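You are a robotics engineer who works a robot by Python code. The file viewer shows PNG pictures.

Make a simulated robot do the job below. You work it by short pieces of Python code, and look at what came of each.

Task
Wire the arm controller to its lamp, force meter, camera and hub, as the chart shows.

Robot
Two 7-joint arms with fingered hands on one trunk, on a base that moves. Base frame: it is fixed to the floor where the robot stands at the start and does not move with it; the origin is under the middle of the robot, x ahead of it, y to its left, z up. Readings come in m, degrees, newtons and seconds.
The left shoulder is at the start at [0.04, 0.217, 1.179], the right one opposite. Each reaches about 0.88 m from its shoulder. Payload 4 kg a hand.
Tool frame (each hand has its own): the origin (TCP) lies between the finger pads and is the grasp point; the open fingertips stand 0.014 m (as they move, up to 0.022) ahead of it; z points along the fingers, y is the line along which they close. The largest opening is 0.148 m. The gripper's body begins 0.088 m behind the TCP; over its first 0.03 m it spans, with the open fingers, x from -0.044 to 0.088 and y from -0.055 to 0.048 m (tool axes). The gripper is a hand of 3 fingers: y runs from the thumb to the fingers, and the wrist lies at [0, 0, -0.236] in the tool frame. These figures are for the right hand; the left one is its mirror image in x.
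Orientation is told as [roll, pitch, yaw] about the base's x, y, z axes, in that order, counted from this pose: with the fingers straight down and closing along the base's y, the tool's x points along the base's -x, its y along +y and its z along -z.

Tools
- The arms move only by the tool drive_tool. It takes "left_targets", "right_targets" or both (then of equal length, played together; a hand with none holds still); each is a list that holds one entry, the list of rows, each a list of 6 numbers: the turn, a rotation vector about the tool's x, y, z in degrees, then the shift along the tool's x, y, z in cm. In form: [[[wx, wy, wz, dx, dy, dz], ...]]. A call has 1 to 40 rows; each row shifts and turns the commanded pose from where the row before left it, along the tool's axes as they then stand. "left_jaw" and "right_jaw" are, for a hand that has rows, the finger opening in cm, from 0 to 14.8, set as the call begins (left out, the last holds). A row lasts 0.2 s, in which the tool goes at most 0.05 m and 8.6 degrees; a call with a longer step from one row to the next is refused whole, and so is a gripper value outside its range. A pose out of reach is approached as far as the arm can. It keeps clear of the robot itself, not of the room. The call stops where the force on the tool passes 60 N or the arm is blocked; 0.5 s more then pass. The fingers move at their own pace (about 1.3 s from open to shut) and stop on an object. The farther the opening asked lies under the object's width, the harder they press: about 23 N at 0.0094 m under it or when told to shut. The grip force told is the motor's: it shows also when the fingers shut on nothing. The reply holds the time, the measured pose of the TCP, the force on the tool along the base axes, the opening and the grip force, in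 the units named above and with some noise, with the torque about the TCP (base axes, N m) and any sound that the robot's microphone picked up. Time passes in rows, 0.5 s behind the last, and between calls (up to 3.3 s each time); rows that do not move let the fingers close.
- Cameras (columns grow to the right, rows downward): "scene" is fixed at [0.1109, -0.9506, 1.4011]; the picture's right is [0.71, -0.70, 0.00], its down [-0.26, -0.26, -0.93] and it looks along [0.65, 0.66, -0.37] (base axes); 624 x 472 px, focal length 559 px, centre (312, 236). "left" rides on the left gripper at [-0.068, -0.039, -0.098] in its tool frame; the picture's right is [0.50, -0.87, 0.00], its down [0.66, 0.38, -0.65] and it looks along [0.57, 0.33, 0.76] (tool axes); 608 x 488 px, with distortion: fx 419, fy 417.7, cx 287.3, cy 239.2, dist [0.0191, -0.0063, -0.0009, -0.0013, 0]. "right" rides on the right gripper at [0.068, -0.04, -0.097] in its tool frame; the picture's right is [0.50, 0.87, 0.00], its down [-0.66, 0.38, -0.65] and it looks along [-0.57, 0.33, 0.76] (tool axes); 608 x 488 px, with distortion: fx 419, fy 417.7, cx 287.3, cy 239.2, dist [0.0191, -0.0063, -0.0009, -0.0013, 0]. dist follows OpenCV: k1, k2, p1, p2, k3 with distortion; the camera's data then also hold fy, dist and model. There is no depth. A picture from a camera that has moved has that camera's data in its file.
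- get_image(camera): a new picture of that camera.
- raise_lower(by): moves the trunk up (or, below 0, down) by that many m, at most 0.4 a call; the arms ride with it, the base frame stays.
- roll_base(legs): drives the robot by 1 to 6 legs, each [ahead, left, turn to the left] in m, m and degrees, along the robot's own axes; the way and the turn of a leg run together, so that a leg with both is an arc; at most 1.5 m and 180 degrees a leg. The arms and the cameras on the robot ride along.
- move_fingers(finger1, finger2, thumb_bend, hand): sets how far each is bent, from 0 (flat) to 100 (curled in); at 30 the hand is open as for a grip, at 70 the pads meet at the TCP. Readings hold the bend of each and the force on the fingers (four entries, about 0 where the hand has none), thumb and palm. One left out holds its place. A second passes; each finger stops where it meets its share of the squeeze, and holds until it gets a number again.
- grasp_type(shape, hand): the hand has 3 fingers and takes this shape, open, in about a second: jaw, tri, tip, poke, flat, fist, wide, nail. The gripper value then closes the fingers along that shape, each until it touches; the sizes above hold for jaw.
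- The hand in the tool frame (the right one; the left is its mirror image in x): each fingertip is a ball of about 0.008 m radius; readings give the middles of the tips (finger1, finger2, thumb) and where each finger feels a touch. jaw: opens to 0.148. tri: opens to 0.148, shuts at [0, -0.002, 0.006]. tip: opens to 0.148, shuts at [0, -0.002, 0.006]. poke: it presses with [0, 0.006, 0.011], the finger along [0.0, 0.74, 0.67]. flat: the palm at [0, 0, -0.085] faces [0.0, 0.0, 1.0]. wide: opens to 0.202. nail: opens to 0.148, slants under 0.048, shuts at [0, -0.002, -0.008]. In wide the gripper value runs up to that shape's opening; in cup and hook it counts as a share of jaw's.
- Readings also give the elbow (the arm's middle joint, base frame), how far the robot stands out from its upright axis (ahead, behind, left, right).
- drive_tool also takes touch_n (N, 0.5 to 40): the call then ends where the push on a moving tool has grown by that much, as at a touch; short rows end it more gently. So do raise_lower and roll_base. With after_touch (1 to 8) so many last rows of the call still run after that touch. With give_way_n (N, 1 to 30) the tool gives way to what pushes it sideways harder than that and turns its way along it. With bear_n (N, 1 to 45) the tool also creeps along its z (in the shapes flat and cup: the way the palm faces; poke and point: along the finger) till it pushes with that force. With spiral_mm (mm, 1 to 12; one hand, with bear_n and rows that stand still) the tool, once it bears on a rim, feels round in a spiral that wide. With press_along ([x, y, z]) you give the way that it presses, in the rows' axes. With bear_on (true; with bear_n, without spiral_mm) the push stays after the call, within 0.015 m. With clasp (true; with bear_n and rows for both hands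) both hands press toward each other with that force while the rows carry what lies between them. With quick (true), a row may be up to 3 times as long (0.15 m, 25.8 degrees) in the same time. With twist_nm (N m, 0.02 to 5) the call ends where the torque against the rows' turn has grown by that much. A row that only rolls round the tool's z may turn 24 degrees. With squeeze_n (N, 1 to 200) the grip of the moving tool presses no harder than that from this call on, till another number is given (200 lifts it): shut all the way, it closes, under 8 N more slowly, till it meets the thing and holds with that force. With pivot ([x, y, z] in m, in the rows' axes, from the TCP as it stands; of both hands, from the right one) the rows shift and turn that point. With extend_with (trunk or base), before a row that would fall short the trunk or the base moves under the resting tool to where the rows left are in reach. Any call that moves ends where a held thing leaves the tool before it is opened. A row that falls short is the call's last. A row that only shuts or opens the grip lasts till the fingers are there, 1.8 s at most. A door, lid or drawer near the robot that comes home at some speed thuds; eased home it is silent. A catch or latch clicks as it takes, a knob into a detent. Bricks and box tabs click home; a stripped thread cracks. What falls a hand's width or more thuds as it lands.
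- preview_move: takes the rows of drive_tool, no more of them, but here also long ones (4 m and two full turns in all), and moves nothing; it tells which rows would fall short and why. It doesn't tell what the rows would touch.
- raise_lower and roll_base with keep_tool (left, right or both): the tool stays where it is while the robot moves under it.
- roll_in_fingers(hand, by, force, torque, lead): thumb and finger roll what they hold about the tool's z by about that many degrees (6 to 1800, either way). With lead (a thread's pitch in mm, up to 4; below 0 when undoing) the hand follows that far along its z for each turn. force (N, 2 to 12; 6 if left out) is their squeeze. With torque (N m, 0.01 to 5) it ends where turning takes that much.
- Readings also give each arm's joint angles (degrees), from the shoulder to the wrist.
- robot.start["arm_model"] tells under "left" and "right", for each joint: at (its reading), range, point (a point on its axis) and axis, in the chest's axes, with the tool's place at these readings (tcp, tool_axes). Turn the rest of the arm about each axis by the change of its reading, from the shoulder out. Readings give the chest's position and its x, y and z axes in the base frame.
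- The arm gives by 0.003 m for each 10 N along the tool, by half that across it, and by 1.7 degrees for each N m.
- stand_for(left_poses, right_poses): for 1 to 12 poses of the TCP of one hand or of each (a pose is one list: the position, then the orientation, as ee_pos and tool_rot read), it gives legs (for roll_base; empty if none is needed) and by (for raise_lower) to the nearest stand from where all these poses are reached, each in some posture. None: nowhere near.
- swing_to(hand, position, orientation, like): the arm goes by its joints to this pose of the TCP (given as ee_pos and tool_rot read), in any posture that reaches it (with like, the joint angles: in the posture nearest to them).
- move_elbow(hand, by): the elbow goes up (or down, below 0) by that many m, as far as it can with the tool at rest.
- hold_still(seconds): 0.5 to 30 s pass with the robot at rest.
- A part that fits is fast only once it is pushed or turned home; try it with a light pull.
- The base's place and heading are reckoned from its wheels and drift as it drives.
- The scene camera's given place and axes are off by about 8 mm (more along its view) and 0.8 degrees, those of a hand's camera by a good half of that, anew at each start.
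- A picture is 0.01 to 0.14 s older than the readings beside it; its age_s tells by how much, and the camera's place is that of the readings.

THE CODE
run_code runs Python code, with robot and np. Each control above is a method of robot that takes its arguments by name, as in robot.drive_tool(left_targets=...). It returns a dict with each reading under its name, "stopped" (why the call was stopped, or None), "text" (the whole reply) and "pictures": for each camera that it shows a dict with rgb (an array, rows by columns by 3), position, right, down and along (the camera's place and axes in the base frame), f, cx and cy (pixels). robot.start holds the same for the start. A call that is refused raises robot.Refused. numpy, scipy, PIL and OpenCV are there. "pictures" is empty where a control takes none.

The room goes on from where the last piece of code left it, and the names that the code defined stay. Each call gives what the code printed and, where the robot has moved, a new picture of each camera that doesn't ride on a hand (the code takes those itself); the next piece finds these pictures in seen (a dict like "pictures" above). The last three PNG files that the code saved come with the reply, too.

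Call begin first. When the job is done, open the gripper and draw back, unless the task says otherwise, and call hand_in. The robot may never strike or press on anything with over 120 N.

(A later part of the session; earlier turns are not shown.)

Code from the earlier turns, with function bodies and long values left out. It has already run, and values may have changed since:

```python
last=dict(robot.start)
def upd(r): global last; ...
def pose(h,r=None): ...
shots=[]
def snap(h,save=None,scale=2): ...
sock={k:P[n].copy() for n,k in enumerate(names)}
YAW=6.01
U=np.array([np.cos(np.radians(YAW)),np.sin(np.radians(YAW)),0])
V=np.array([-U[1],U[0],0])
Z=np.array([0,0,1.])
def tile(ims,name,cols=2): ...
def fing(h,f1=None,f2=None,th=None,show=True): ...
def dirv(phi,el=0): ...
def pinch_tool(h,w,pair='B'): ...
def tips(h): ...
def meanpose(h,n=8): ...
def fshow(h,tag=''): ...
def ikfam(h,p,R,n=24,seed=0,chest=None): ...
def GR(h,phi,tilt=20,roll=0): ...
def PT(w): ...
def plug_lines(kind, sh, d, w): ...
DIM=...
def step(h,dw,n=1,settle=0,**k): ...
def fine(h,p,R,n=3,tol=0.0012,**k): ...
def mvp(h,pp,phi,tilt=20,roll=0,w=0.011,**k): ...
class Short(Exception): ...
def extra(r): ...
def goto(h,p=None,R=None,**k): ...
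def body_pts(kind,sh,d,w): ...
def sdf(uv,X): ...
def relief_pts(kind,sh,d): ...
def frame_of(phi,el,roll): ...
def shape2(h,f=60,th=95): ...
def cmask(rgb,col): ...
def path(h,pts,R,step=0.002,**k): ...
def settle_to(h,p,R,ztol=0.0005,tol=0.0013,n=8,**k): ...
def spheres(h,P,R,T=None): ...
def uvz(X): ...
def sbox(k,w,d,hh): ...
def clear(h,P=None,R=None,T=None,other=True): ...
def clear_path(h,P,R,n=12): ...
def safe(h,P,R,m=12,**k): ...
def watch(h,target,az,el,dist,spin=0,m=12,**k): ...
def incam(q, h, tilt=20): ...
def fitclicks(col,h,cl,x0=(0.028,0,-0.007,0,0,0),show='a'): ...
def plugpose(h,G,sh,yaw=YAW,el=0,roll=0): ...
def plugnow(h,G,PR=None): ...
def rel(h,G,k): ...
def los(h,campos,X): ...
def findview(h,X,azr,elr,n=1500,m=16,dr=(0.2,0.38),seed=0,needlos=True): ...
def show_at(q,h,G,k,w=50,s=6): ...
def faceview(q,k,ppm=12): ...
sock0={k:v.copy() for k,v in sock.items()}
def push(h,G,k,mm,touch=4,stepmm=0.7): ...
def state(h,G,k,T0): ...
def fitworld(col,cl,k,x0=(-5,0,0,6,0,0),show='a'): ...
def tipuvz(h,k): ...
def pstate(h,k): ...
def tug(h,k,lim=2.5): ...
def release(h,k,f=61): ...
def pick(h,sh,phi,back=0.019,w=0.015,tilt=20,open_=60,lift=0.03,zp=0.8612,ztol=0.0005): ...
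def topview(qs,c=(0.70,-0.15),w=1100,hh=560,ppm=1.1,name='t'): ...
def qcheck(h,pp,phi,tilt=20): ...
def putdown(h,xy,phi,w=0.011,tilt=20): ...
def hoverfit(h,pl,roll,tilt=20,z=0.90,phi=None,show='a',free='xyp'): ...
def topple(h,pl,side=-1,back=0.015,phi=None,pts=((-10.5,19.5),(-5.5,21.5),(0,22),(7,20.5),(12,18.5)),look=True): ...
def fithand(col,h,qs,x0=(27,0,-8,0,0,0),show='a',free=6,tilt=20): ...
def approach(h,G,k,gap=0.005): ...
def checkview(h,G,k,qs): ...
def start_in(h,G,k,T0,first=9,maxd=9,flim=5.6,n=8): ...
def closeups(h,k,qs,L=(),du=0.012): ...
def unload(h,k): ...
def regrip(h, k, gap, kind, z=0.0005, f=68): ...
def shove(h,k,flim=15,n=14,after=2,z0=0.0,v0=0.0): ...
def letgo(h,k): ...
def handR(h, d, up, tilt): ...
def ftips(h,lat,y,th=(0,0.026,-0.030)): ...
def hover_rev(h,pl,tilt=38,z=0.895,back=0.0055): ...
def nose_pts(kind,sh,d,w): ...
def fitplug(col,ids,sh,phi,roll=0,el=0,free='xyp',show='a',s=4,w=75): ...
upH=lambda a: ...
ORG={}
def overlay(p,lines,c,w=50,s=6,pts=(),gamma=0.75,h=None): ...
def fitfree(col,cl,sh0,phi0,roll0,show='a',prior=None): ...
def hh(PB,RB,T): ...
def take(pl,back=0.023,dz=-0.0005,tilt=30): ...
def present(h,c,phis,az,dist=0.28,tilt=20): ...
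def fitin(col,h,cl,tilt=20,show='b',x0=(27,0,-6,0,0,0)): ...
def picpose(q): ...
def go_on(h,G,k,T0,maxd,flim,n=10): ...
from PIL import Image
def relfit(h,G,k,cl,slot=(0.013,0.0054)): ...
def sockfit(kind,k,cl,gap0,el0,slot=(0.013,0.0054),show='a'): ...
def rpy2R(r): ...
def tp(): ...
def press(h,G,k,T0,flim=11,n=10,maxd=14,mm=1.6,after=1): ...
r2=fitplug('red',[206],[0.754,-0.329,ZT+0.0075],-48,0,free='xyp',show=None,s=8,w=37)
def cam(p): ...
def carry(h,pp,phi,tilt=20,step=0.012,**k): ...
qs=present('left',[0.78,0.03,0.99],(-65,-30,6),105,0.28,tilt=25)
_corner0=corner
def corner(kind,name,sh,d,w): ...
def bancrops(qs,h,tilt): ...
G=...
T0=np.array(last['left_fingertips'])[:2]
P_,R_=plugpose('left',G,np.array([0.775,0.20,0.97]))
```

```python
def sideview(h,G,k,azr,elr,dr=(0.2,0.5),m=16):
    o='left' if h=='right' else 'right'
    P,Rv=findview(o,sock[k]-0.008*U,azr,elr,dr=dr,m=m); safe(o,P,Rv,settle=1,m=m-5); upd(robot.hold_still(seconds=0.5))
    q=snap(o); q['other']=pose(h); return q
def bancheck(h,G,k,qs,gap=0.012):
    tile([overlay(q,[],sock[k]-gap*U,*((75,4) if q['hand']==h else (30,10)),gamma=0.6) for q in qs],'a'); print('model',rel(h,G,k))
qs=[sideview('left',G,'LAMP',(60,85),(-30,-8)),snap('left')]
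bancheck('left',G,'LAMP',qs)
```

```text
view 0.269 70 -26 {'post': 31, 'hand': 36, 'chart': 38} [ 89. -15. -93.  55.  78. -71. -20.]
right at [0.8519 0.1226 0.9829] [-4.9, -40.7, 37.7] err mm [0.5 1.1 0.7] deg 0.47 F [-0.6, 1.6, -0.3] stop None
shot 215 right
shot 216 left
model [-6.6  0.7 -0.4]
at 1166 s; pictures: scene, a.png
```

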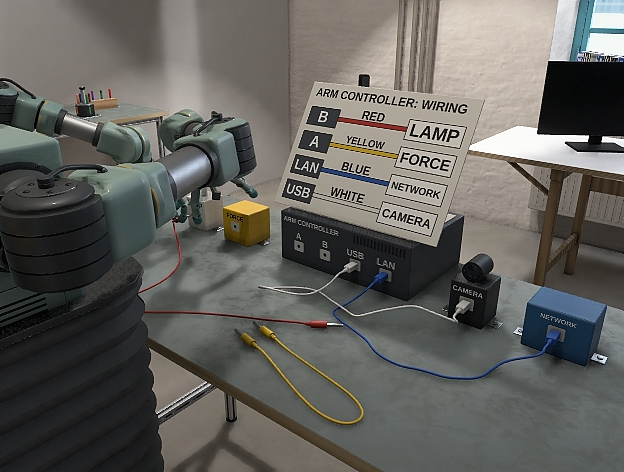

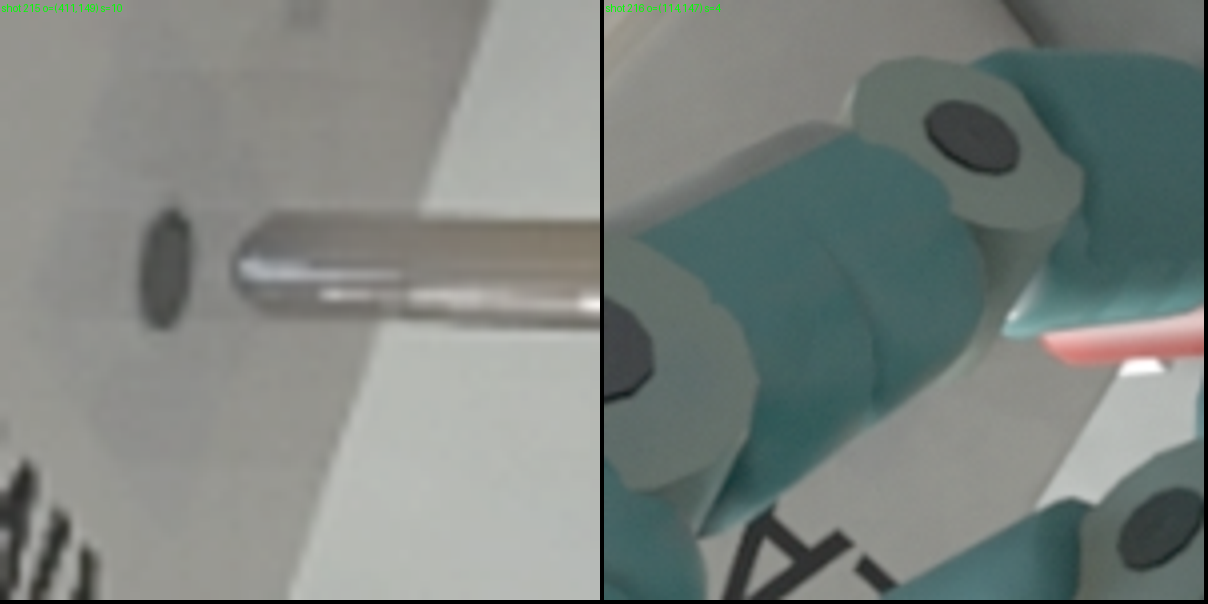

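```python
step('left',0.0004*Z,n=1)
push('left',G,'LAMP',12,touch=2.5)
state('left',G,'LAMP',T0)
qs=[snap('right')]; bancheck('left',G,'LAMP',qs)
```

```text
push [ 5.7  0.4 -0.4] F uvz [ 0.5 -0.2 -0.1] []
 1169.9 [69.0, 68.0, 97.0] [[-11.4, 2.3, 4.6], [11.6, 2.6, 4.6], [-0.9, 25.5, -28.8]] [7.0, 7.2, 0.1, 0.0, 0.0, 0.0]
[[-0.006, 0.0021, 0.0053], [0.0063, 0.0033, 0.007], None]
tip [ 5.8  0.2 -0.3] defl [ 0.1 -0.1  0.2] F [ 0.2 -0.3  0.1] ff [6.9, 7.0, 0.0] []
shot 217 right
model [ 5.7  0.3 -0.5]
at 1170 s; pictures: scene, a.png
```

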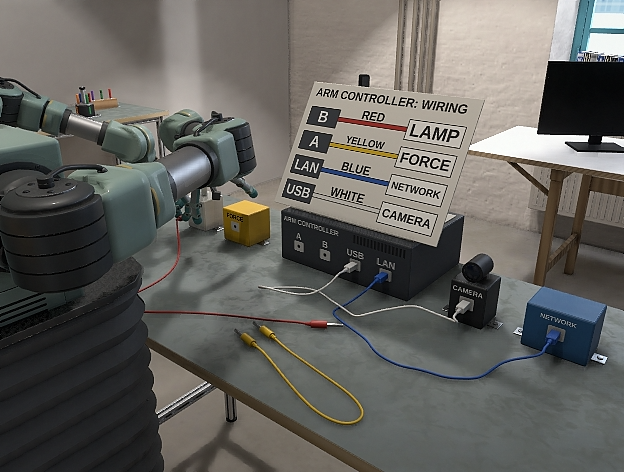

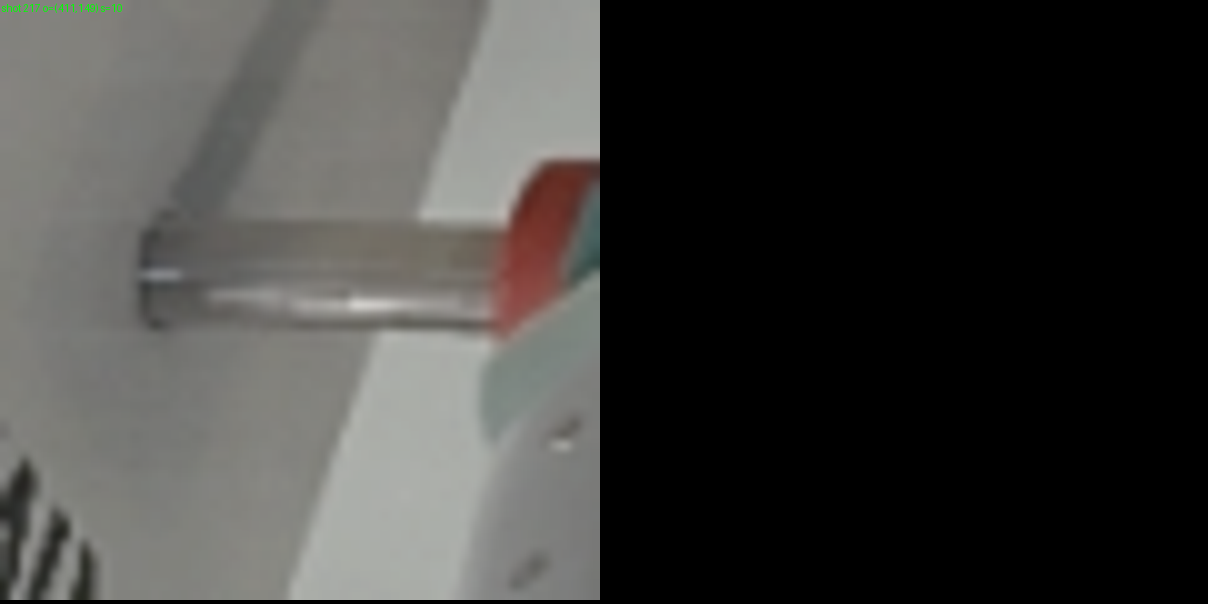

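```python
print(clear('left'),clear('left',pose('left')[0]+0.028*U,pose('left')[1]))
push('left',G,'LAMP',14,touch=3,stepmm=1.0)
go_on('left',G,'LAMP',T0,maxd=29,flim=5.5,n=9)
print(clear('left'))
qs=[snap('right')]; bancheck('left',G,'LAMP',qs)
```

```text
{'hand': 30, 'lamp': 33, 'table': 37} {'lamp': 5, 'post': 19, 'hand': 24}
push [ 9.9 -0.2 -0.4] F uvz [-1.3 -0.7  0.3] ["stopped in row 8 (left hand): the force on the tool changed by as much as was asked; the commanded pose now lies on the row's line, as far along as the tool got"]
 1172.5 [69.0, 69.0, 99.0] [[-12.0, 2.6, 4.0], [9.9, 2.4, 5.0], [-0.9, 25.5, -28.8]] [7.5, 7.6, 0.0, 0.1, 0.0, 0.0]
[[-0.0059, 0.0003, 0.0066], [0.0053, 0.0004, 0.0059], None]
tip [10.  -1.4  0. ] defl [ 0.1 -1.3  0.3] F [-0.7  0.   0.2] ff [7.4, 7.7, 0.0] []
tip [10.4 -0.9 -0.5] defl [-0.5 -1.3 -0.1] F [-3.2  0.3  0.9] ff [7.4, 7.7, 0.0] []
tip [10.3 -1.2 -0.3] defl [-1.2 -0.9 -0.5] F [-3.6  0.4  0.4] ff [7.5, 7.7, 0.0] []
tip [12.2 -0.4  0.3] defl [-1.2 -0.9 -0.5] F [-4.6  0.1  0.5] ff [7.6, 8.1, 0.0] []
tip [11.5  1.6 -0.6] defl [-2.9  0.2 -0.4] F [-6.5  0.1  1.8] ff [8.3, 8.4, 0.0] []
{'lamp': 24, 'hand': 28, 'table': 36}
shot 218 right
model [14.4  1.4 -0.2]
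at 1179 s; pictures: scene, a.png
```

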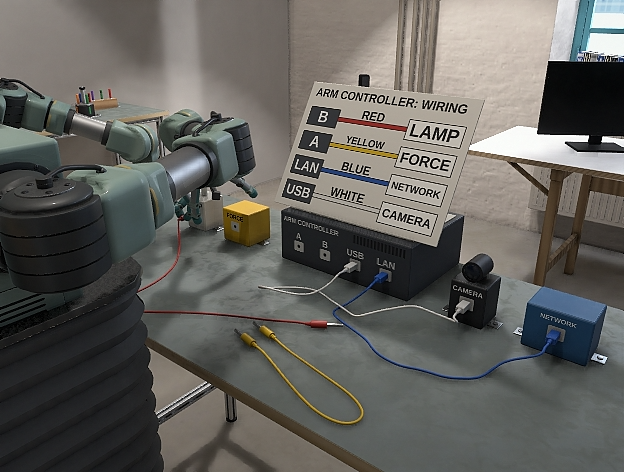

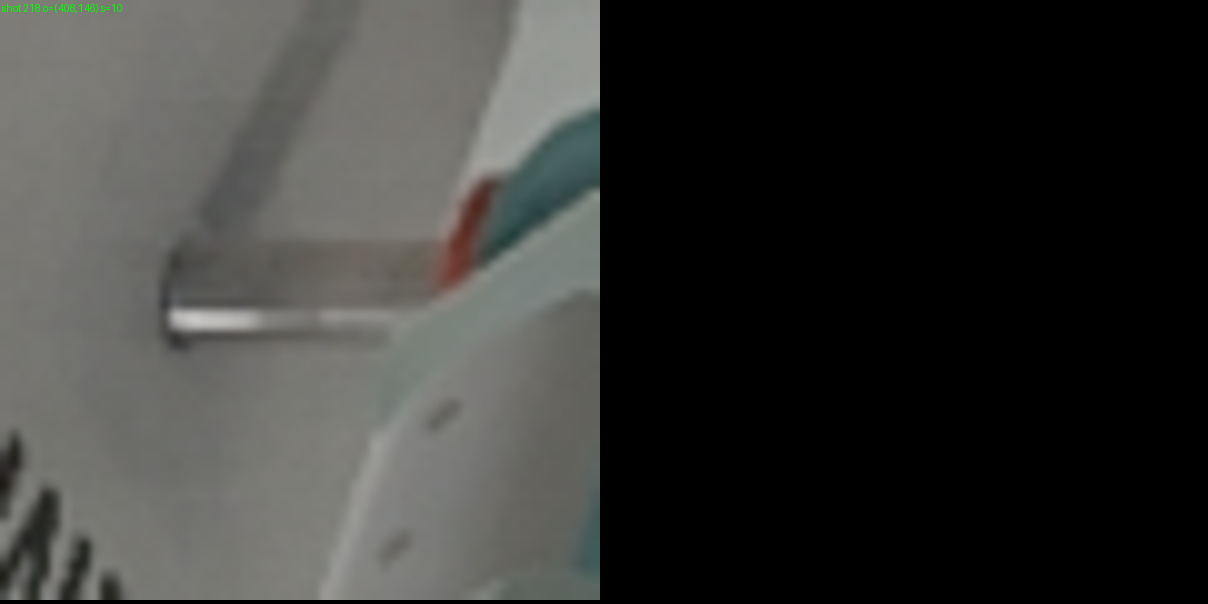

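```python
unload('left','LAMP')
regrip('left','LAMP',0.018,'ban',z=0.0)
upd(robot.hold_still(seconds=0.5)); print(tipuvz('left','LAMP'),clear('left'))
qs=[snap('right'),snap('left')]
shp=sock['LAMP']-0.018*U
tile([overlay(q,plug_lines('ban',shp,U,V),shp-0.012*U,*((100,3) if q['hand']=='left' else (60,5)),gamma=0.6) for q in qs],'a')
```

```text
tips uvz [-41.5   1.7   3. ] F [-3.1  0.2  1.2] ff [7.9, 8.1, 0.1] bend [70.0, 70.0, 99.0] [[-11.1, -0.9, 3.6], [11.9, -0.1, 3.9]] thumb None []
tips uvz [-41.2  -0.8   2.7] F [-1.9  0.2  1.4] ff [8.0, 8.4, 0.0] bend [70.0, 70.0, 99.0] [[-12.4, 0.7, 3.7], [10.6, 1.3, 4.5]] thumb None []
tips uvz [-41.7   0.4   3.4] F [ 0.1 -0.2  0.3] ff [7.6, 7.8, 0.0] bend [69.0, 69.0, 99.0] [[-11.9, 1.5, 4.4], [10.7, 2.1, 4.4]] thumb None []
left bend [62.0, 62.0, 97.0] tips [[-20.0, 11.3, 5.2], [20.0, 11.5, 5.5], [0.0, 26.3, -30.0]] ff [0.0, 0.1, 0.0, 0.1, 0.1, 0.1] grip 0.0 F [0.5, -0.9, -0.1] 
settled 0 [ 0.1 -0.9  0.2] [-0.3, 0.7, -0.4]
[-52.5  -0.8   3. ] {'hand': 32, 'table': 37, 'lamp': 40}
shot 219 right
shot 220 left
at 1186 s; pictures: scene, a.png
```

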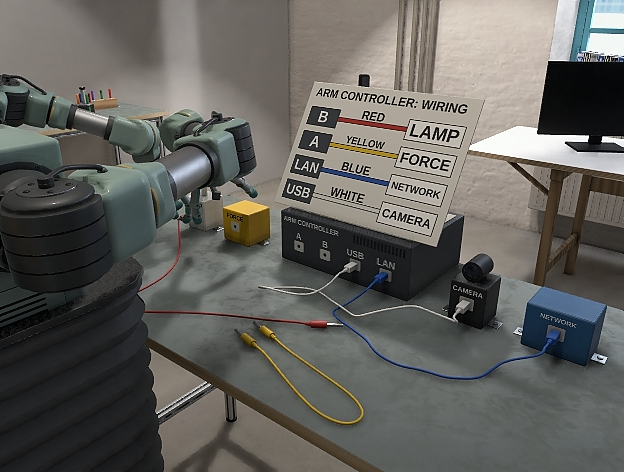

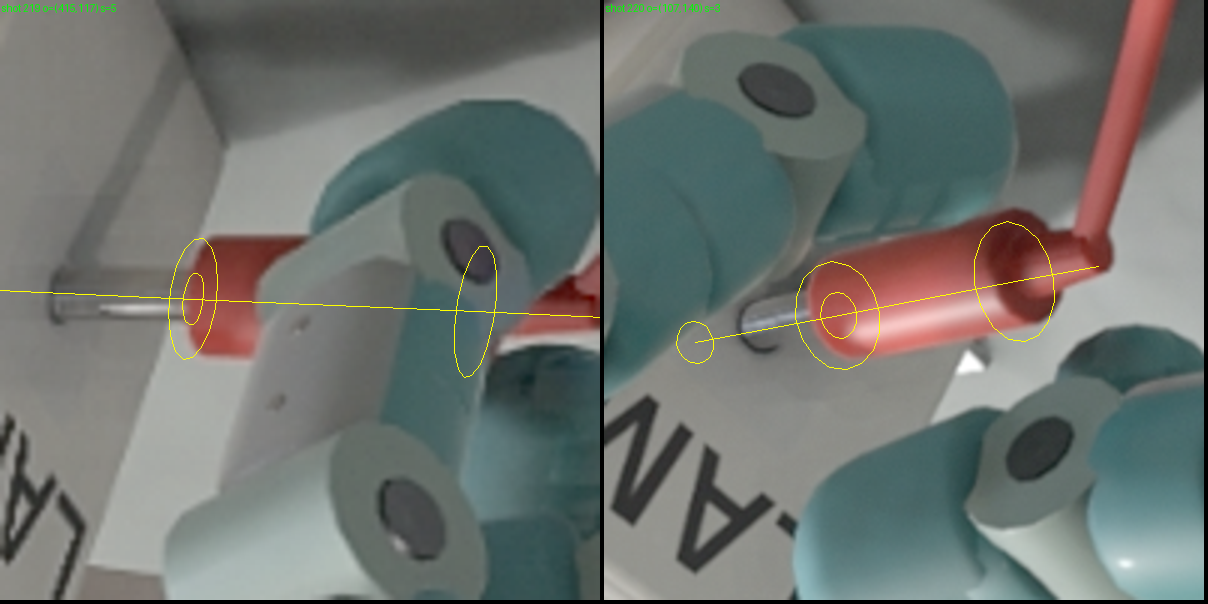

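```python
step('left',-0.0015*U-0.001*Z+0.0005*V,n=2)
fing('left',66,66); fing('left',69,69); pstate('left','LAMP')
sn=shove('left','LAMP',flim=17,n=18,after=1,z0=0.0,v0=0.0); print('snapped',sn)
qs=[snap('right'),snap('left')]
tile([overlay(q,plug_lines('ban',sock['LAMP'],U,V),sock['LAMP']-0.015*U,*((100,3) if q['hand']=='left' else (60,5)),gamma=0.6) for q in qs],'a')
```

```text
left bend [66.0, 66.0, 97.0] tips [[-13.4, 7.9, 6.1], [12.4, 8.6, 5.7], [0.0, 26.3, -30.0]] ff [0.1, 0.0, 0.1, 0.0, 0.0, 0.1] grip 0.1 F [-0.4, -1.5, -0.5] 
left bend [69.0, 69.0, 98.0] tips [[-8.1, 4.2, 5.5], [9.1, 4.3, 6.4], [-0.2, 25.9, -32.2]] ff [2.9, 3.1, 0.1, 0.0, 0.1, 0.0] grip 3.0 F [2.6, 0.2, 1.3] 
tips uvz [-60.5  -0.1  -0.3] F [ 2.5 -0.4  0.7] ff [2.9, 3.0, 0.0] bend [69.0, 69.0, 99.0] [[-8.1, 4.2, 5.5], [9.1, 4.3, 6.4]] thumb None []
tips uvz [-60.3   0.5  -1.6] F [0.2 0.1 0.1] ff [2.8, 3.2, 0.0] bend [70.0, 69.0, 97.0] [[-7.7, 3.5, 6.5], [9.6, 3.1, 5.7]] thumb None []
tips uvz [-60.8   1.5  -1.1] F [-1.4  0.1 -0.1] ff [3.1, 3.3, 0.0] bend [70.0, 70.0, 99.0] [[-8.2, 2.1, 4.7], [9.6, 1.5, 5.8]] thumb None []
tips uvz [-58.9   0.3   0.2] F [-3.9 -0.4  0.2] ff [3.4, 3.8, 0.1] bend [70.0, 70.0, 98.0] [[-7.8, 1.0, 4.6], [8.7, 1.1, 5.0]] thumb None []
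tips uvz [-58.6  -0.4  -1.3] F [-4.6  0.   0.3] ff [3.6, 4.0, 0.0] bend [70.0, 70.0, 99.0] [[-8.1, 0.0, 5.4], [8.9, 0.1, 4.7]] thumb None []
tips uvz [-56.6   0.6  -0.7] F [-3.9  0.1  0.3] ff [3.6, 4.0, 0.0] bend [71.0, 71.0, 98.0] [[-8.1, 0.0, 5.4], [8.0, 0.2, 3.6]] thumb None []
tips uvz [-54.5  -1.5  -0.4] F [-3.1 -0.5  0.2] ff [3.5, 3.9, 0.0] bend [71.0, 70.0, 98.0] [[-8.1, 0.0, 5.4], [8.0, 0.2, 3.6]] thumb None []
tips uvz [-52.4  -0.1   0.7] F [-4.2  0.2  0.2] ff [3.6, 3.9, 0.0] bend [71.0, 70.0, 99.0] [[-8.1, 0.0, 5.4], [8.0, 0.2, 3.6]] thumb None []
tips uvz [-39.7  -0.4   0.1] F [-7.9  0.4 -0.2] ff [4.3, 7.5, 0.0] bend [63.0, 67.0, 96.0] [[-12.6, 15.5, 9.2], [9.3, 7.3, 7.1]] thumb None []
tips uvz [-40.   -2.1   2.1] F [-3.3 -0.2 -0.1] ff [4.9, 5.3, 0.0] bend [63.0, 70.0, 95.0] [[-12.8, 14.6, 8.5], [8.9, 3.6, 4.7]] thumb None []
tips uvz [-38.7  -1.6   0.6] F [-8.2 -0.7  1.1] ff [4.8, 8.2, 0.1] bend [63.0, 69.0, 96.0] [[-12.8, 14.6, 8.5], [8.4, 3.8, 5.4]] thumb None []
tips uvz [-37.1   0.2  -1.5] F [-8.8 -1.   1.1] ff [4.7, 8.6, 0.0] bend [63.0, 69.0, 95.0] [[-12.7, 14.6, 9.5], [10.1, 1.8, 6.4]] thumb None []
tips uvz [-36.7   0.1  -0.7] F [-11.   -1.5   0.6] ff [4.9, 9.7, 0.1] bend [63.0, 70.0, 95.0] [[-12.7, 14.6, 9.5], [9.7, 2.1, 5.1]] thumb None []
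tips uvz [-36.5  -0.6  -0.3] F [-12.8  -0.9   0.2] ff [4.8, 10.4, 0.0] bend [63.0, 70.0, 95.0] [[-12.7, 14.6, 9.5], [9.3, 0.8, 4.9]] thumb None []
tips uvz [-32.4  -0.8  -0.2] F [-10.3  -1.8   0.6] ff [4.8, 8.8, 0.0] bend [63.0, 70.0, 96.0] [[-12.7, 14.6, 9.5], [9.3, 0.8, 4.9]] thumb None []
tips uvz [-32.3  -0.4  -1. ] F [-10.4  -1.6   0.1] ff [5.0, 8.4, 0.0] bend [63.0, 70.0, 95.0] [[-12.7, 14.6, 9.5], [9.3, 0.8, 4.9]] thumb None []
tips uvz [-24.5   0.1   0.1] F [-1.7 -1.1 -0.2] ff [5.5, 4.3, 0.0] bend [63.0, 67.0, 95.0] [[-13.5, 13.1, 9.1], [10.7, 4.0, 7.3]] thumb None []
tips uvz [-24.1  -0.5  -0.1] F [-4.3 -1.5 -0.4] ff [5.7, 4.1, 0.0] bend [63.0, 68.0, 95.0] [[-14.6, 12.0, 9.5], [10.7, 4.0, 7.3]] thumb None []
tips uvz [-22.1   0.8   0.2] F [-4.5 -1.5 -0.3] ff [5.5, 4.3, 0.1] bend [63.0, 68.0, 95.0] [[-14.6, 12.0, 9.5], [10.7, 4.0, 7.3]] thumb None []
snapped None
shot 221 right
shot 222 left
at 1217 s; pictures: scene, a.png
```

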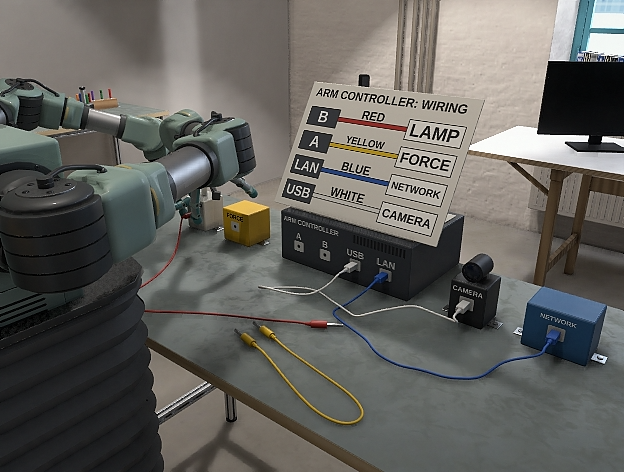

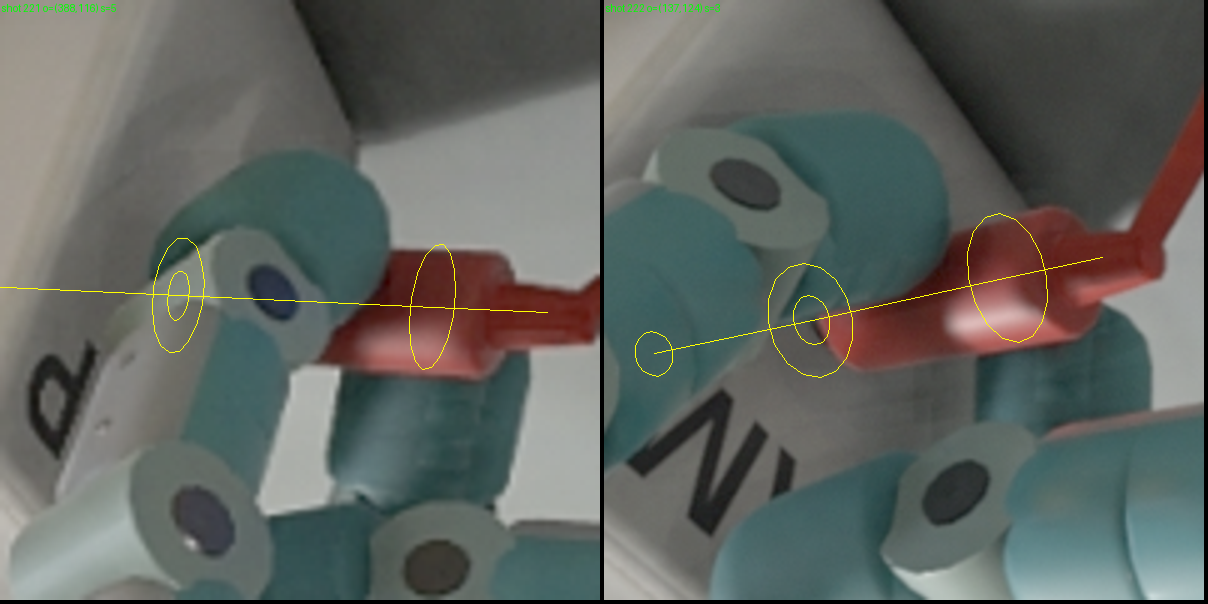

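```python
step('left',-0.003*U,n=2); pstate('left','LAMP')
fing('left',62,62)
Rg=GR('left',YAW,20); Pg=sock['LAMP']-(0.006+0.030+0.009)*U-0.0005*Z-Rg@np.array([0,0.005,0.006])
goto('left',Pg,Rg,step=0.004,quiet=True); settle_to('left',Pg,Rg,ztol=0.0007,tol=0.0011); upd(robot.hold_still(seconds=0.5))
qs=[snap('right'),snap('left')]
shp=sock['LAMP']-0.006*U
tile([overlay(q,plug_lines('ban',shp,U,V),shp-0.015*U,*((100,3) if q['hand']=='left' else (60,5)),gamma=0.6) for q in qs],'a')
```

```text
tips uvz [-22.9  -0.4   0.1] F [-1.8 -1.6 -1.1] ff [5.5, 4.0, 0.1] bend [63.0, 67.0, 94.0] [[-14.2, 12.5, 9.2], [10.6, 5.1, 6.3]] thumb None []
left bend [63.0, 62.0, 95.0] tips [[-14.1, 12.5, 8.2], [19.4, 8.9, 8.3], [-0.3, 25.5, -28.5]] ff [2.6, 0.0, 0.1, 0.0, 0.0, 0.0] grip 1.2 F [-0.8, -3.0, -0.2] 
settled 2 [0.  0.  0.4] [-0.9, -0.4, 0.3]
shot 223 right
shot 224 left
at 1224 s; pictures: scene, a.png
```

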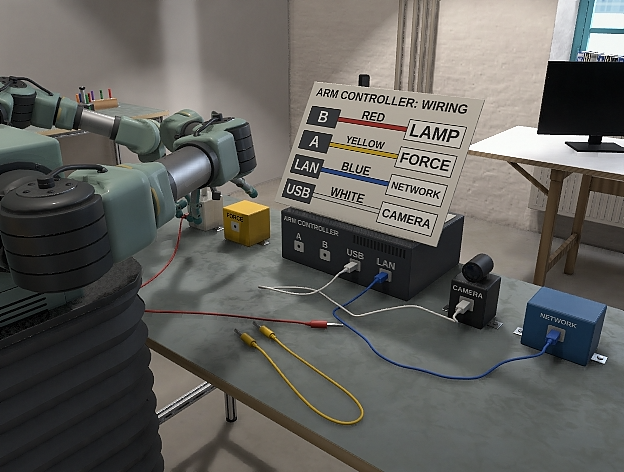

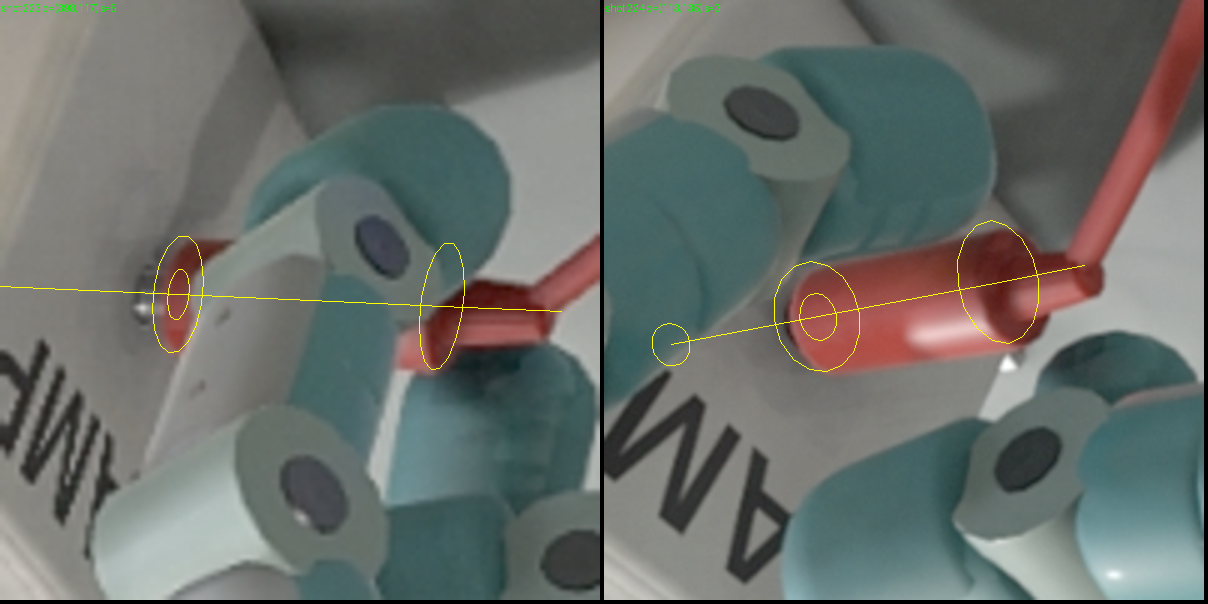

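```python
def tighten(h,k,fs=(69,73,78)):
    fing(h,66,66,show=False)
    for f in fs:
        fing(h,f,f,show=False); F=pstate(h,k)
        for i in range(3):
            if F[0]<0.8: break
            step(h,U*np.clip(F[0]*0.8,1.2,2.5)/1000,n=2); F=pstate(h,k)
def shove2(h,k,flim=20,n=20,after=1,z0=0.0,v0=0.0,mm=2.0,umax=-34):
    snapped=None
    for i in range(n):
        t=tipuvz(h,k)
        r=step(h,U*mm/1000-V*np.clip((t[1]-v0)*0.3,-0.7,0.7)/1000-Z*np.clip((t[2]-z0)*0.3,-0.7,0.7)/1000,n=3,touch_n=8)
        if extra(r): print(extra(r))
        hd='heard' in r['text']; F=pstate(h,k); hd=hd or 'heard' in last['text']
        if hd and snapped is None: snapped=i
        T=np.array(last[h+'_fingertips'])
        if abs(T[0,0]-T[1,0])>0.0205: print('fingers spread'); break
        if F[0]<-flim or (snapped is not None and i>=snapped+after) or abs(F[2])>5 or tipuvz(h,k)[0]>umax: break
    print('snapped',snapped); return snapped
step('left',0.0005*V,n=1)
tighten('left','LAMP')
sn=shove2('left','LAMP',flim=20,z0=0.3,v0=0.5)
qs=[snap('right'),snap('left')]
tile([overlay(q,plug_lines('ban',sock['LAMP'],U,V),sock['LAMP']-0.015*U,*((100,3) if q['hand']=='left' else (60,5)),gamma=0.6) for q in qs],'a')
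```

```text
tips uvz [-44.8  -0.7  -0.2] F [ 2.3 -0.8  0.7] ff [4.1, 3.0, 0.0] bend [69.0, 69.0, 99.0] [[-10.1, 4.3, 7.0], [8.8, 4.0, 6.6]] thumb None []
tips uvz [-44.6  -0.4  -0.7] F [ 0.8 -1.9  1.1] ff [4.6, 3.4, 0.0] bend [69.0, 69.0, 99.0] [[-9.5, 4.2, 6.2], [8.9, 4.1, 5.3]] thumb None []
tips uvz [-43.5   1.2   0.7] F [ 0.8 -0.1  0.3] ff [10.3, 10.4, 0.0] bend [70.0, 70.0, 98.0] [[-9.1, 3.8, 5.6], [8.0, 3.8, 4.1]] thumb None []
tips uvz [-44.6   0.5   0.5] F [3.8 0.7 0.1] ff [6.9, 7.3, 0.0] bend [70.0, 71.0, 98.0] [[-8.8, 2.2, 4.2], [7.0, 1.2, 4.6]] thumb None []
tips uvz [-45.2  -1.2   0.7] F [ 2.  -0.4  0. ] ff [7.5, 7.5, 0.0] bend [70.0, 71.0, 99.0] [[-9.2, 0.9, 3.3], [7.5, 1.0, 3.9]] thumb None []
tips uvz [-44.7  -0.5  -0.5] F [-0.   0.2  0.2] ff [7.2, 8.1, 0.0] bend [71.0, 71.0, 98.0] [[-9.4, 0.2, 5.1], [7.9, -0.1, 3.1]] thumb None []
tips uvz [-44.4   1.    0.8] F [-1.8 -0.   0.2] ff [7.9, 8.0, 0.0] bend [71.0, 72.0, 99.0] [[-9.4, -2.3, 3.0], [7.2, -2.4, 3.1]] thumb None []
tips uvz [-42.8  -0.6  -0.1] F [-4.1 -0.2  0.4] ff [8.0, 8.5, 0.1] bend [71.0, 72.0, 98.0] [[-10.1, -3.5, 2.3], [6.6, -2.3, 2.3]] thumb None []
tips uvz [-43.   -1.3  -1.4] F [-5.5  0.   0.2] ff [8.3, 8.6, 0.0] bend [71.0, 72.0, 97.0] [[-10.2, -4.5, 3.7], [6.7, -3.6, 1.6]] thumb None []
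tips uvz [-44.3   1.5   0.5] F [-7.3 -0.2  0.1] ff [8.9, 8.8, 0.2] bend [72.0, 73.0, 99.0] [[-10.0, -5.1, 2.5], [7.4, -4.8, 2.2]] thumb None []
tips uvz [-42.8  -0.2   0.4] F [-8.5 -0.1  0.3] ff [9.1, 9.2, 0.1] bend [72.0, 73.0, 97.0] [[-10.7, -5.8, 1.6], [6.1, -5.6, 0.9]] thumb None []
tips uvz [-41.   -1.1   0.6] F [-8.7 -0.2 -0.2] ff [9.0, 9.3, 0.0] bend [72.0, 73.0, 98.0] [[-10.7, -5.8, 1.6], [6.1, -5.6, 0.9]] thumb None []
['heard: snap']
tips uvz [-37.6  -0.5   1.4] F [-9.3 -0.3  0.4] ff [9.3, 9.1, 0.1] bend [72.0, 73.0, 96.0] [[-10.7, -5.8, 1.6], [6.1, -5.6, 0.9]] thumb None []
tips uvz [-36.9   0.4   0.3] F [-9.4 -0.6  0.2] ff [9.6, 9.0, 0.0] bend [72.0, 73.0, 98.0] [[-10.7, -5.8, 1.6], [6.1, -5.6, 0.9]] thumb None []
snapped 6
shot 225 right
shot 226 left
at 1246 s; pictures: scene, a.png
```

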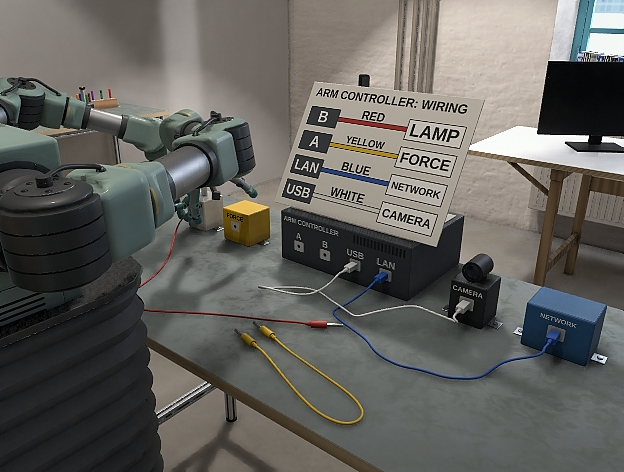

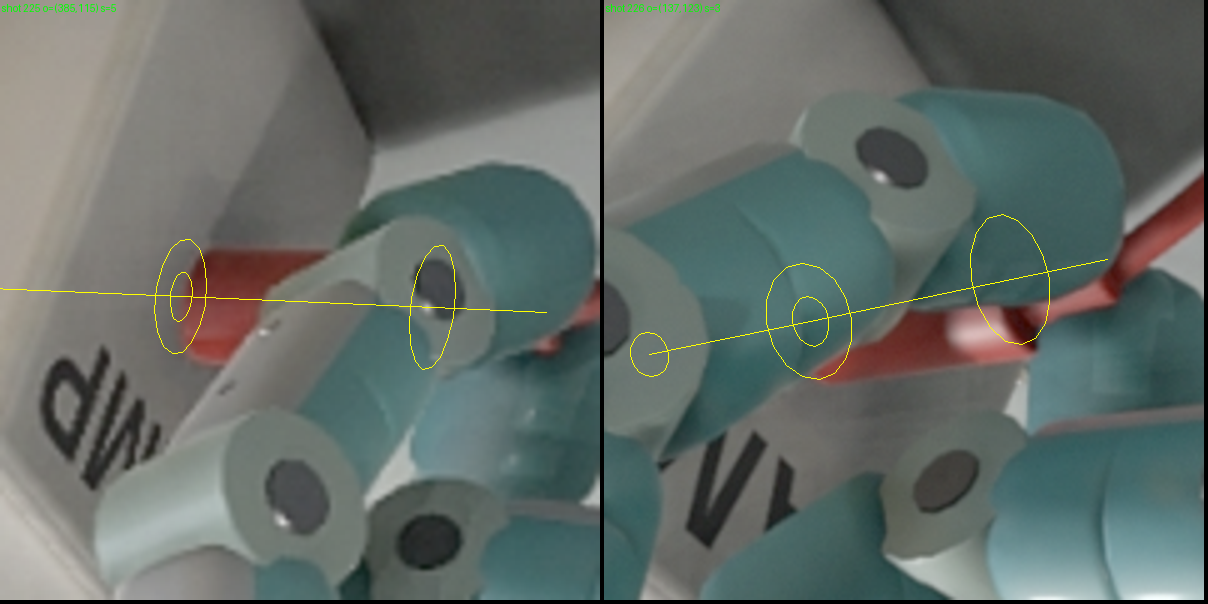

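```python
sn=shove2('left','LAMP',flim=16,z0=0.3,v0=0.0,n=6,umax=-31)
qs=[snap('right'),snap('left')]
tile([overlay(q,plug_lines('ban',sock['LAMP'],U,V),sock['LAMP']-0.015*U,*((100,3) if q['hand']=='left' else (60,5)),gamma=0.6) for q in qs],'a'); print(clear('left'))
```

```text
tips uvz [-37.9   0.9   0.1] F [-11.4  -0.5  -0.4] ff [10.1, 9.2, 0.1] bend [72.0, 73.0, 97.0] [[-10.2, -6.2, 2.2], [6.6, -6.9, 1.0]] thumb None []
tips uvz [-37.6   1.7  -1.1] F [-13.2  -0.7   0.2] ff [10.7, 9.5, 0.1] bend [72.0, 73.0, 98.0] [[-9.6, -7.9, 1.3], [7.1, -8.6, 1.4]] thumb None []
tips uvz [-36.5  -0.1  -0.1] F [-13.6  -0.3  -0.3] ff [11.2, 10.4, 0.0] bend [73.0, 73.0, 96.0] [[-9.4, -9.3, 1.1], [6.0, -7.6, -1.3]] thumb None []
tips uvz [-36.    1.1  -0.5] F [-15.8  -0.4  -0.3] ff [12.4, 11.2, 0.0] bend [73.0, 74.0, 99.0] [[-10.0, -9.6, 0.4], [6.8, -8.7, 0.2]] thumb None []
tips uvz [-35.   -0.2  -0.2] F [-17.3  -0.5  -0.1] ff [13.3, 12.3, 0.1] bend [73.0, 74.0, 97.0] [[-10.1, -10.8, 0.3], [7.2, -10.4, -0.2]] thumb None []
snapped None
shot 227 right
shot 228 left
{'lamp': 3, 'post': 17, 'hand': 27}
at 1253 s; pictures: scene, a.png
```

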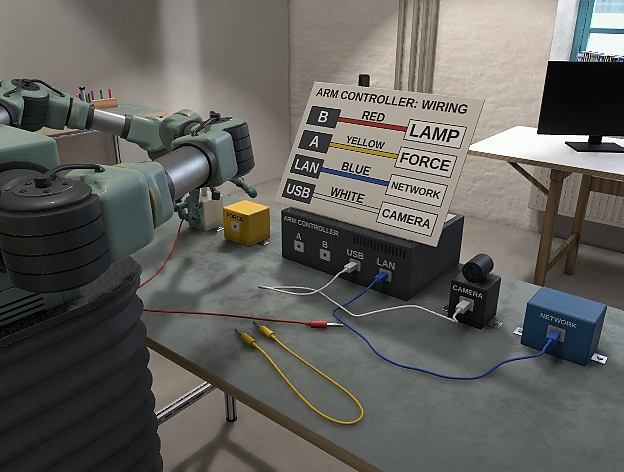

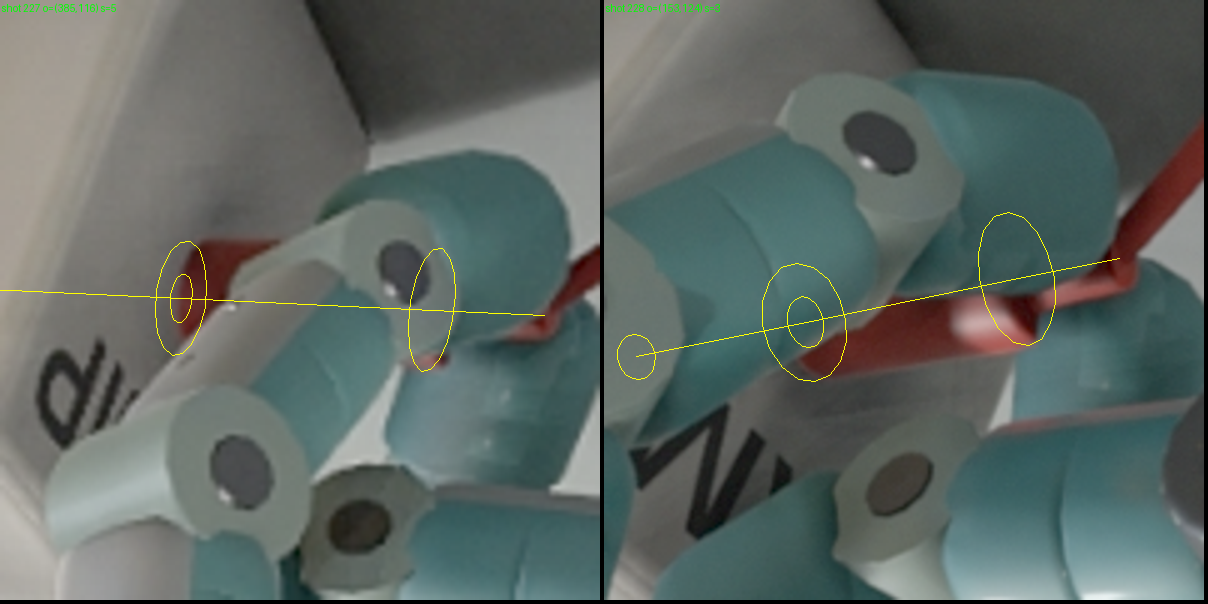

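```python
def release(h,k,pull=2.0):
    for i in range(14):
        step(h,-U*0.0025,n=2); F=pstate(h,k)
        if F[0]>pull: break
    step(h,U*0.0015,n=1)
    fing(h,66,66,show=False); fing(h,61,61)
    P,Rc=pose(h); goto(h,P-U*0.006+Z*0.024,Rc,step=0.006,quiet=True); goto(h,P-U*0.035+Z*0.06,Rc,step=0.015)
release('left','LAMP'); upd(robot.hold_still(seconds=0.5))
qs=[snap('right'),snap('left')]
tile([overlay(q,[],sock['LAMP']-0.012*U,*((75,4) if q['hand']=='left' else (43,7)),gamma=0.6) for q in qs],'a')
```

```text
tips uvz [-35.3  -0.2   0.3] F [-12.8   0.4   0.1] ff [11.8, 11.7, 0.0] bend [73.0, 74.0, 96.0] [[-9.9, -9.9, -0.2], [7.2, -10.4, -0.2]] thumb None []
tips uvz [-35.9  -0.6   0.3] F [-10.3  -0.2   0.3] ff [11.2, 10.9, 0.0] bend [73.0, 74.0, 97.0] [[-10.6, -8.8, 0.5], [7.5, -8.9, -0.5]] thumb None []
tips uvz [-36.   -0.4  -1. ] F [-8.  -0.4 -0.4] ff [10.8, 10.2, 0.1] bend [72.0, 73.0, 99.0] [[-10.5, -8.1, 1.5], [7.0, -8.0, 1.1]] thumb None []
tips uvz [-35.8  -0.    1.6] F [-5.6  0.2 -0. ] ff [10.3, 10.1, 0.1] bend [72.0, 73.0, 98.0] [[-9.1, -5.6, 1.3], [7.3, -5.2, 1.7]] thumb None []
tips uvz [-36.4  -1.    0.1] F [-3.8  0.4  0.2] ff [9.8, 9.6, 0.0] bend [72.0, 73.0, 97.0] [[-10.6, -5.5, 2.6], [6.1, -4.5, 1.6]] thumb None []
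tips uvz [-36.8   0.2   0.3] F [-1.4 -0.2 -0. ] ff [9.4, 9.2, 0.1] bend [71.0, 72.0, 98.0] [[-9.5, -3.3, 2.7], [7.0, -2.2, 2.0]] thumb None []
tips uvz [-37.2  -0.6  -0.6] F [ 0.9 -0.3 -0.1] ff [9.0, 9.1, 0.1] bend [71.0, 72.0, 99.0] [[-10.3, -2.3, 3.1], [7.0, -2.6, 3.5]] thumb None []
tips uvz [-37.7  -1.    1.5] F [3.2 0.5 0.2] ff [8.7, 8.4, 0.0] bend [71.0, 71.0, 98.0] [[-10.2, -0.4, 3.5], [6.5, -0.1, 3.0]] thumb None []
left bend [61.0, 61.0, 96.0] tips [[-22.5, 12.6, 6.3], [21.6, 12.6, 5.6], [0.3, 25.8, -29.8]] ff [0.0, 0.0, 0.0, 0.0, 0.1, 0.0] grip 0.1 F [0.1, -0.6, 0.4] 
left at [0.7929 0.2455 0.9585] [19.9, 0.4, -83.5] err mm [ 0.1 -1.1 -0.1] deg 0.0 F [0.2, 0.0, -0.5] stop None
shot 229 right
shot 230 left
at 1268 s; pictures: scene, a.png
```

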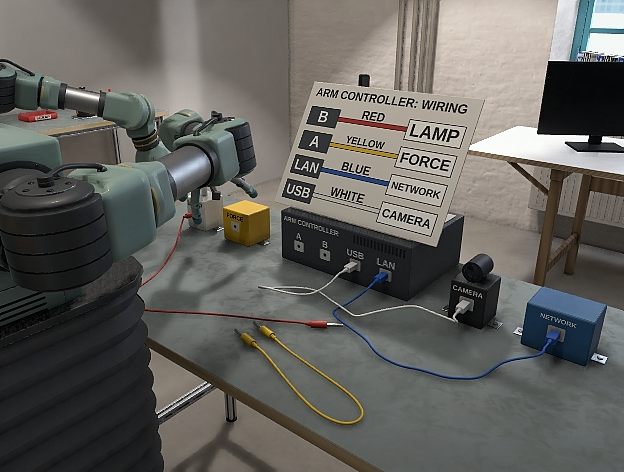

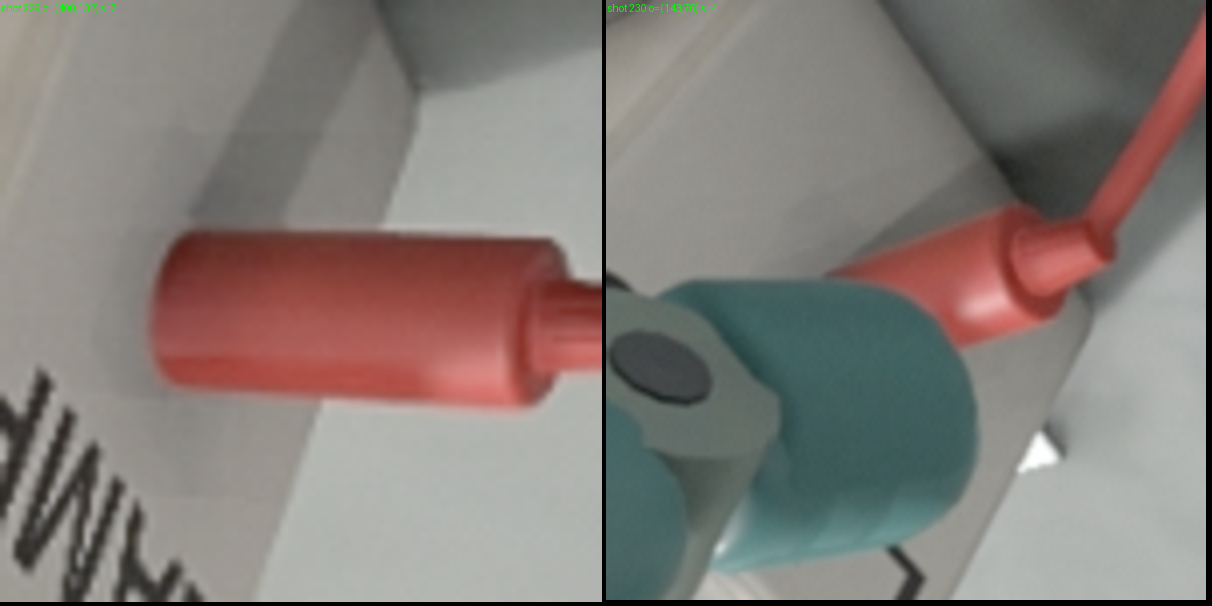

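```python
print(ORG[215],ORG[229])
safe('left',np.array([0.72,0.27,1.06]),GR('left',-40,15)); print(last['left_joint angles'])
safe('right',np.array([0.76,-0.02,1.05]),GR('right',110,10)); print(last['right_joint angles'])
safe('right',np.array([0.72,-0.28,1.05]),GR('right',60,10)); print(last['right_joint angles'])
safe('left',np.array([0.68,0.18,1.08]),rpy2R([0,0,135])); print(last['left_joint angles'])
upd(robot.grasp_type(shape='jaw',hand='left'))
shape2('right',62)
safe('right',np.array([0.72,-0.30,1.0]),GR('right',0,20)); print(last['right_joint angles'])
safe('right',np.array([0.735,-0.31,0.95]),GR('right',-50,20)); print(last['right_joint angles'])
r2=hoverfit('right',r2,0,tilt=20,z=0.90); print(last['right_joint angles'],clear('right'))
Image.fromarray(shots[-1]['rgb']).resize((1216,976),Image.LANCZOS).save('b.png')
```

```text
((411, 149), 10) ((400, 132), 7)
left at [0.7205 0.2704 1.0604] [15.3, -0.2, -130.1] err mm [0.5 0.4 0.4] deg 0.37 F [-0.6, 0.1, 0.1] stop None
[117.2, 60.3, -110.3, 88.3, 137.1, -95.5, 8.1]
right at [ 0.7596 -0.0222  1.0499] [10.2, 0.1, 20.2] err mm [-0.4 -2.2 -0.1] deg 0.3 F [0.6, -0.3, -0.5] stop None
[101.6, 0.2, -90.0, 62.7, 140.4, -105.9, -7.3]
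right at [ 0.7185 -0.2791  1.0511] [10.2, -0.3, -30.2] err mm [-1.5  0.9  1.1] deg 0.41 F [-0.2, 0.6, 0.0] stop None
[114.9, 42.2, -104.3, 111.1, 132.3, -91.0, 39.7]
left at [0.6777 0.1798 1.0809] [-0.4, -0.3, 134.8] err mm [-2.3 -0.2  0.9] deg 0.54 F [-0.8, 0.4, -0.3] stop None
[113.2, 50.5, -98.6, 98.9, 146.3, -120.0, -52.2]
right 1283.3 [62.0, 61.0, 96.0] [[20.3, 11.7, 6.2], [-19.9, 12.1, 5.8], [-0.3, 25.2, -31.1]] [0.0, 0.0, 0.0, 0.0, 0.0, 0.1]
right at [ 0.7209 -0.3004  0.9993] [19.9, -0.2, -89.7] err mm [ 0.9 -0.4 -0.7] deg 0.37 F [0.2, -0.4, 0.5] stop None
[119.4, 39.4, -119.4, 125.4, 105.4, -81.7, 114.8]
right at [ 0.7345 -0.3099  0.9507] [19.9, -0.4, -140.2] err mm [-0.5  0.1  0.7] deg 0.46 F [0.2, 0.4, 0.1] stop None
[118.6, 24.2, -131.6, 113.4, 113.6, -81.9, 161.8]
shot 231 right
red sh [ 0.7534 -0.3317  0.8595] phi,el,roll [-49.9   0.    0. ] score -0.225
[112.6, 24.0, -133.2, 112.2, 106.0, -79.1, 164.0] {'table': 38, 'ctl': 139, 'chart': 165}
at 1290 s; pictures: scene, a.png, b.png
```

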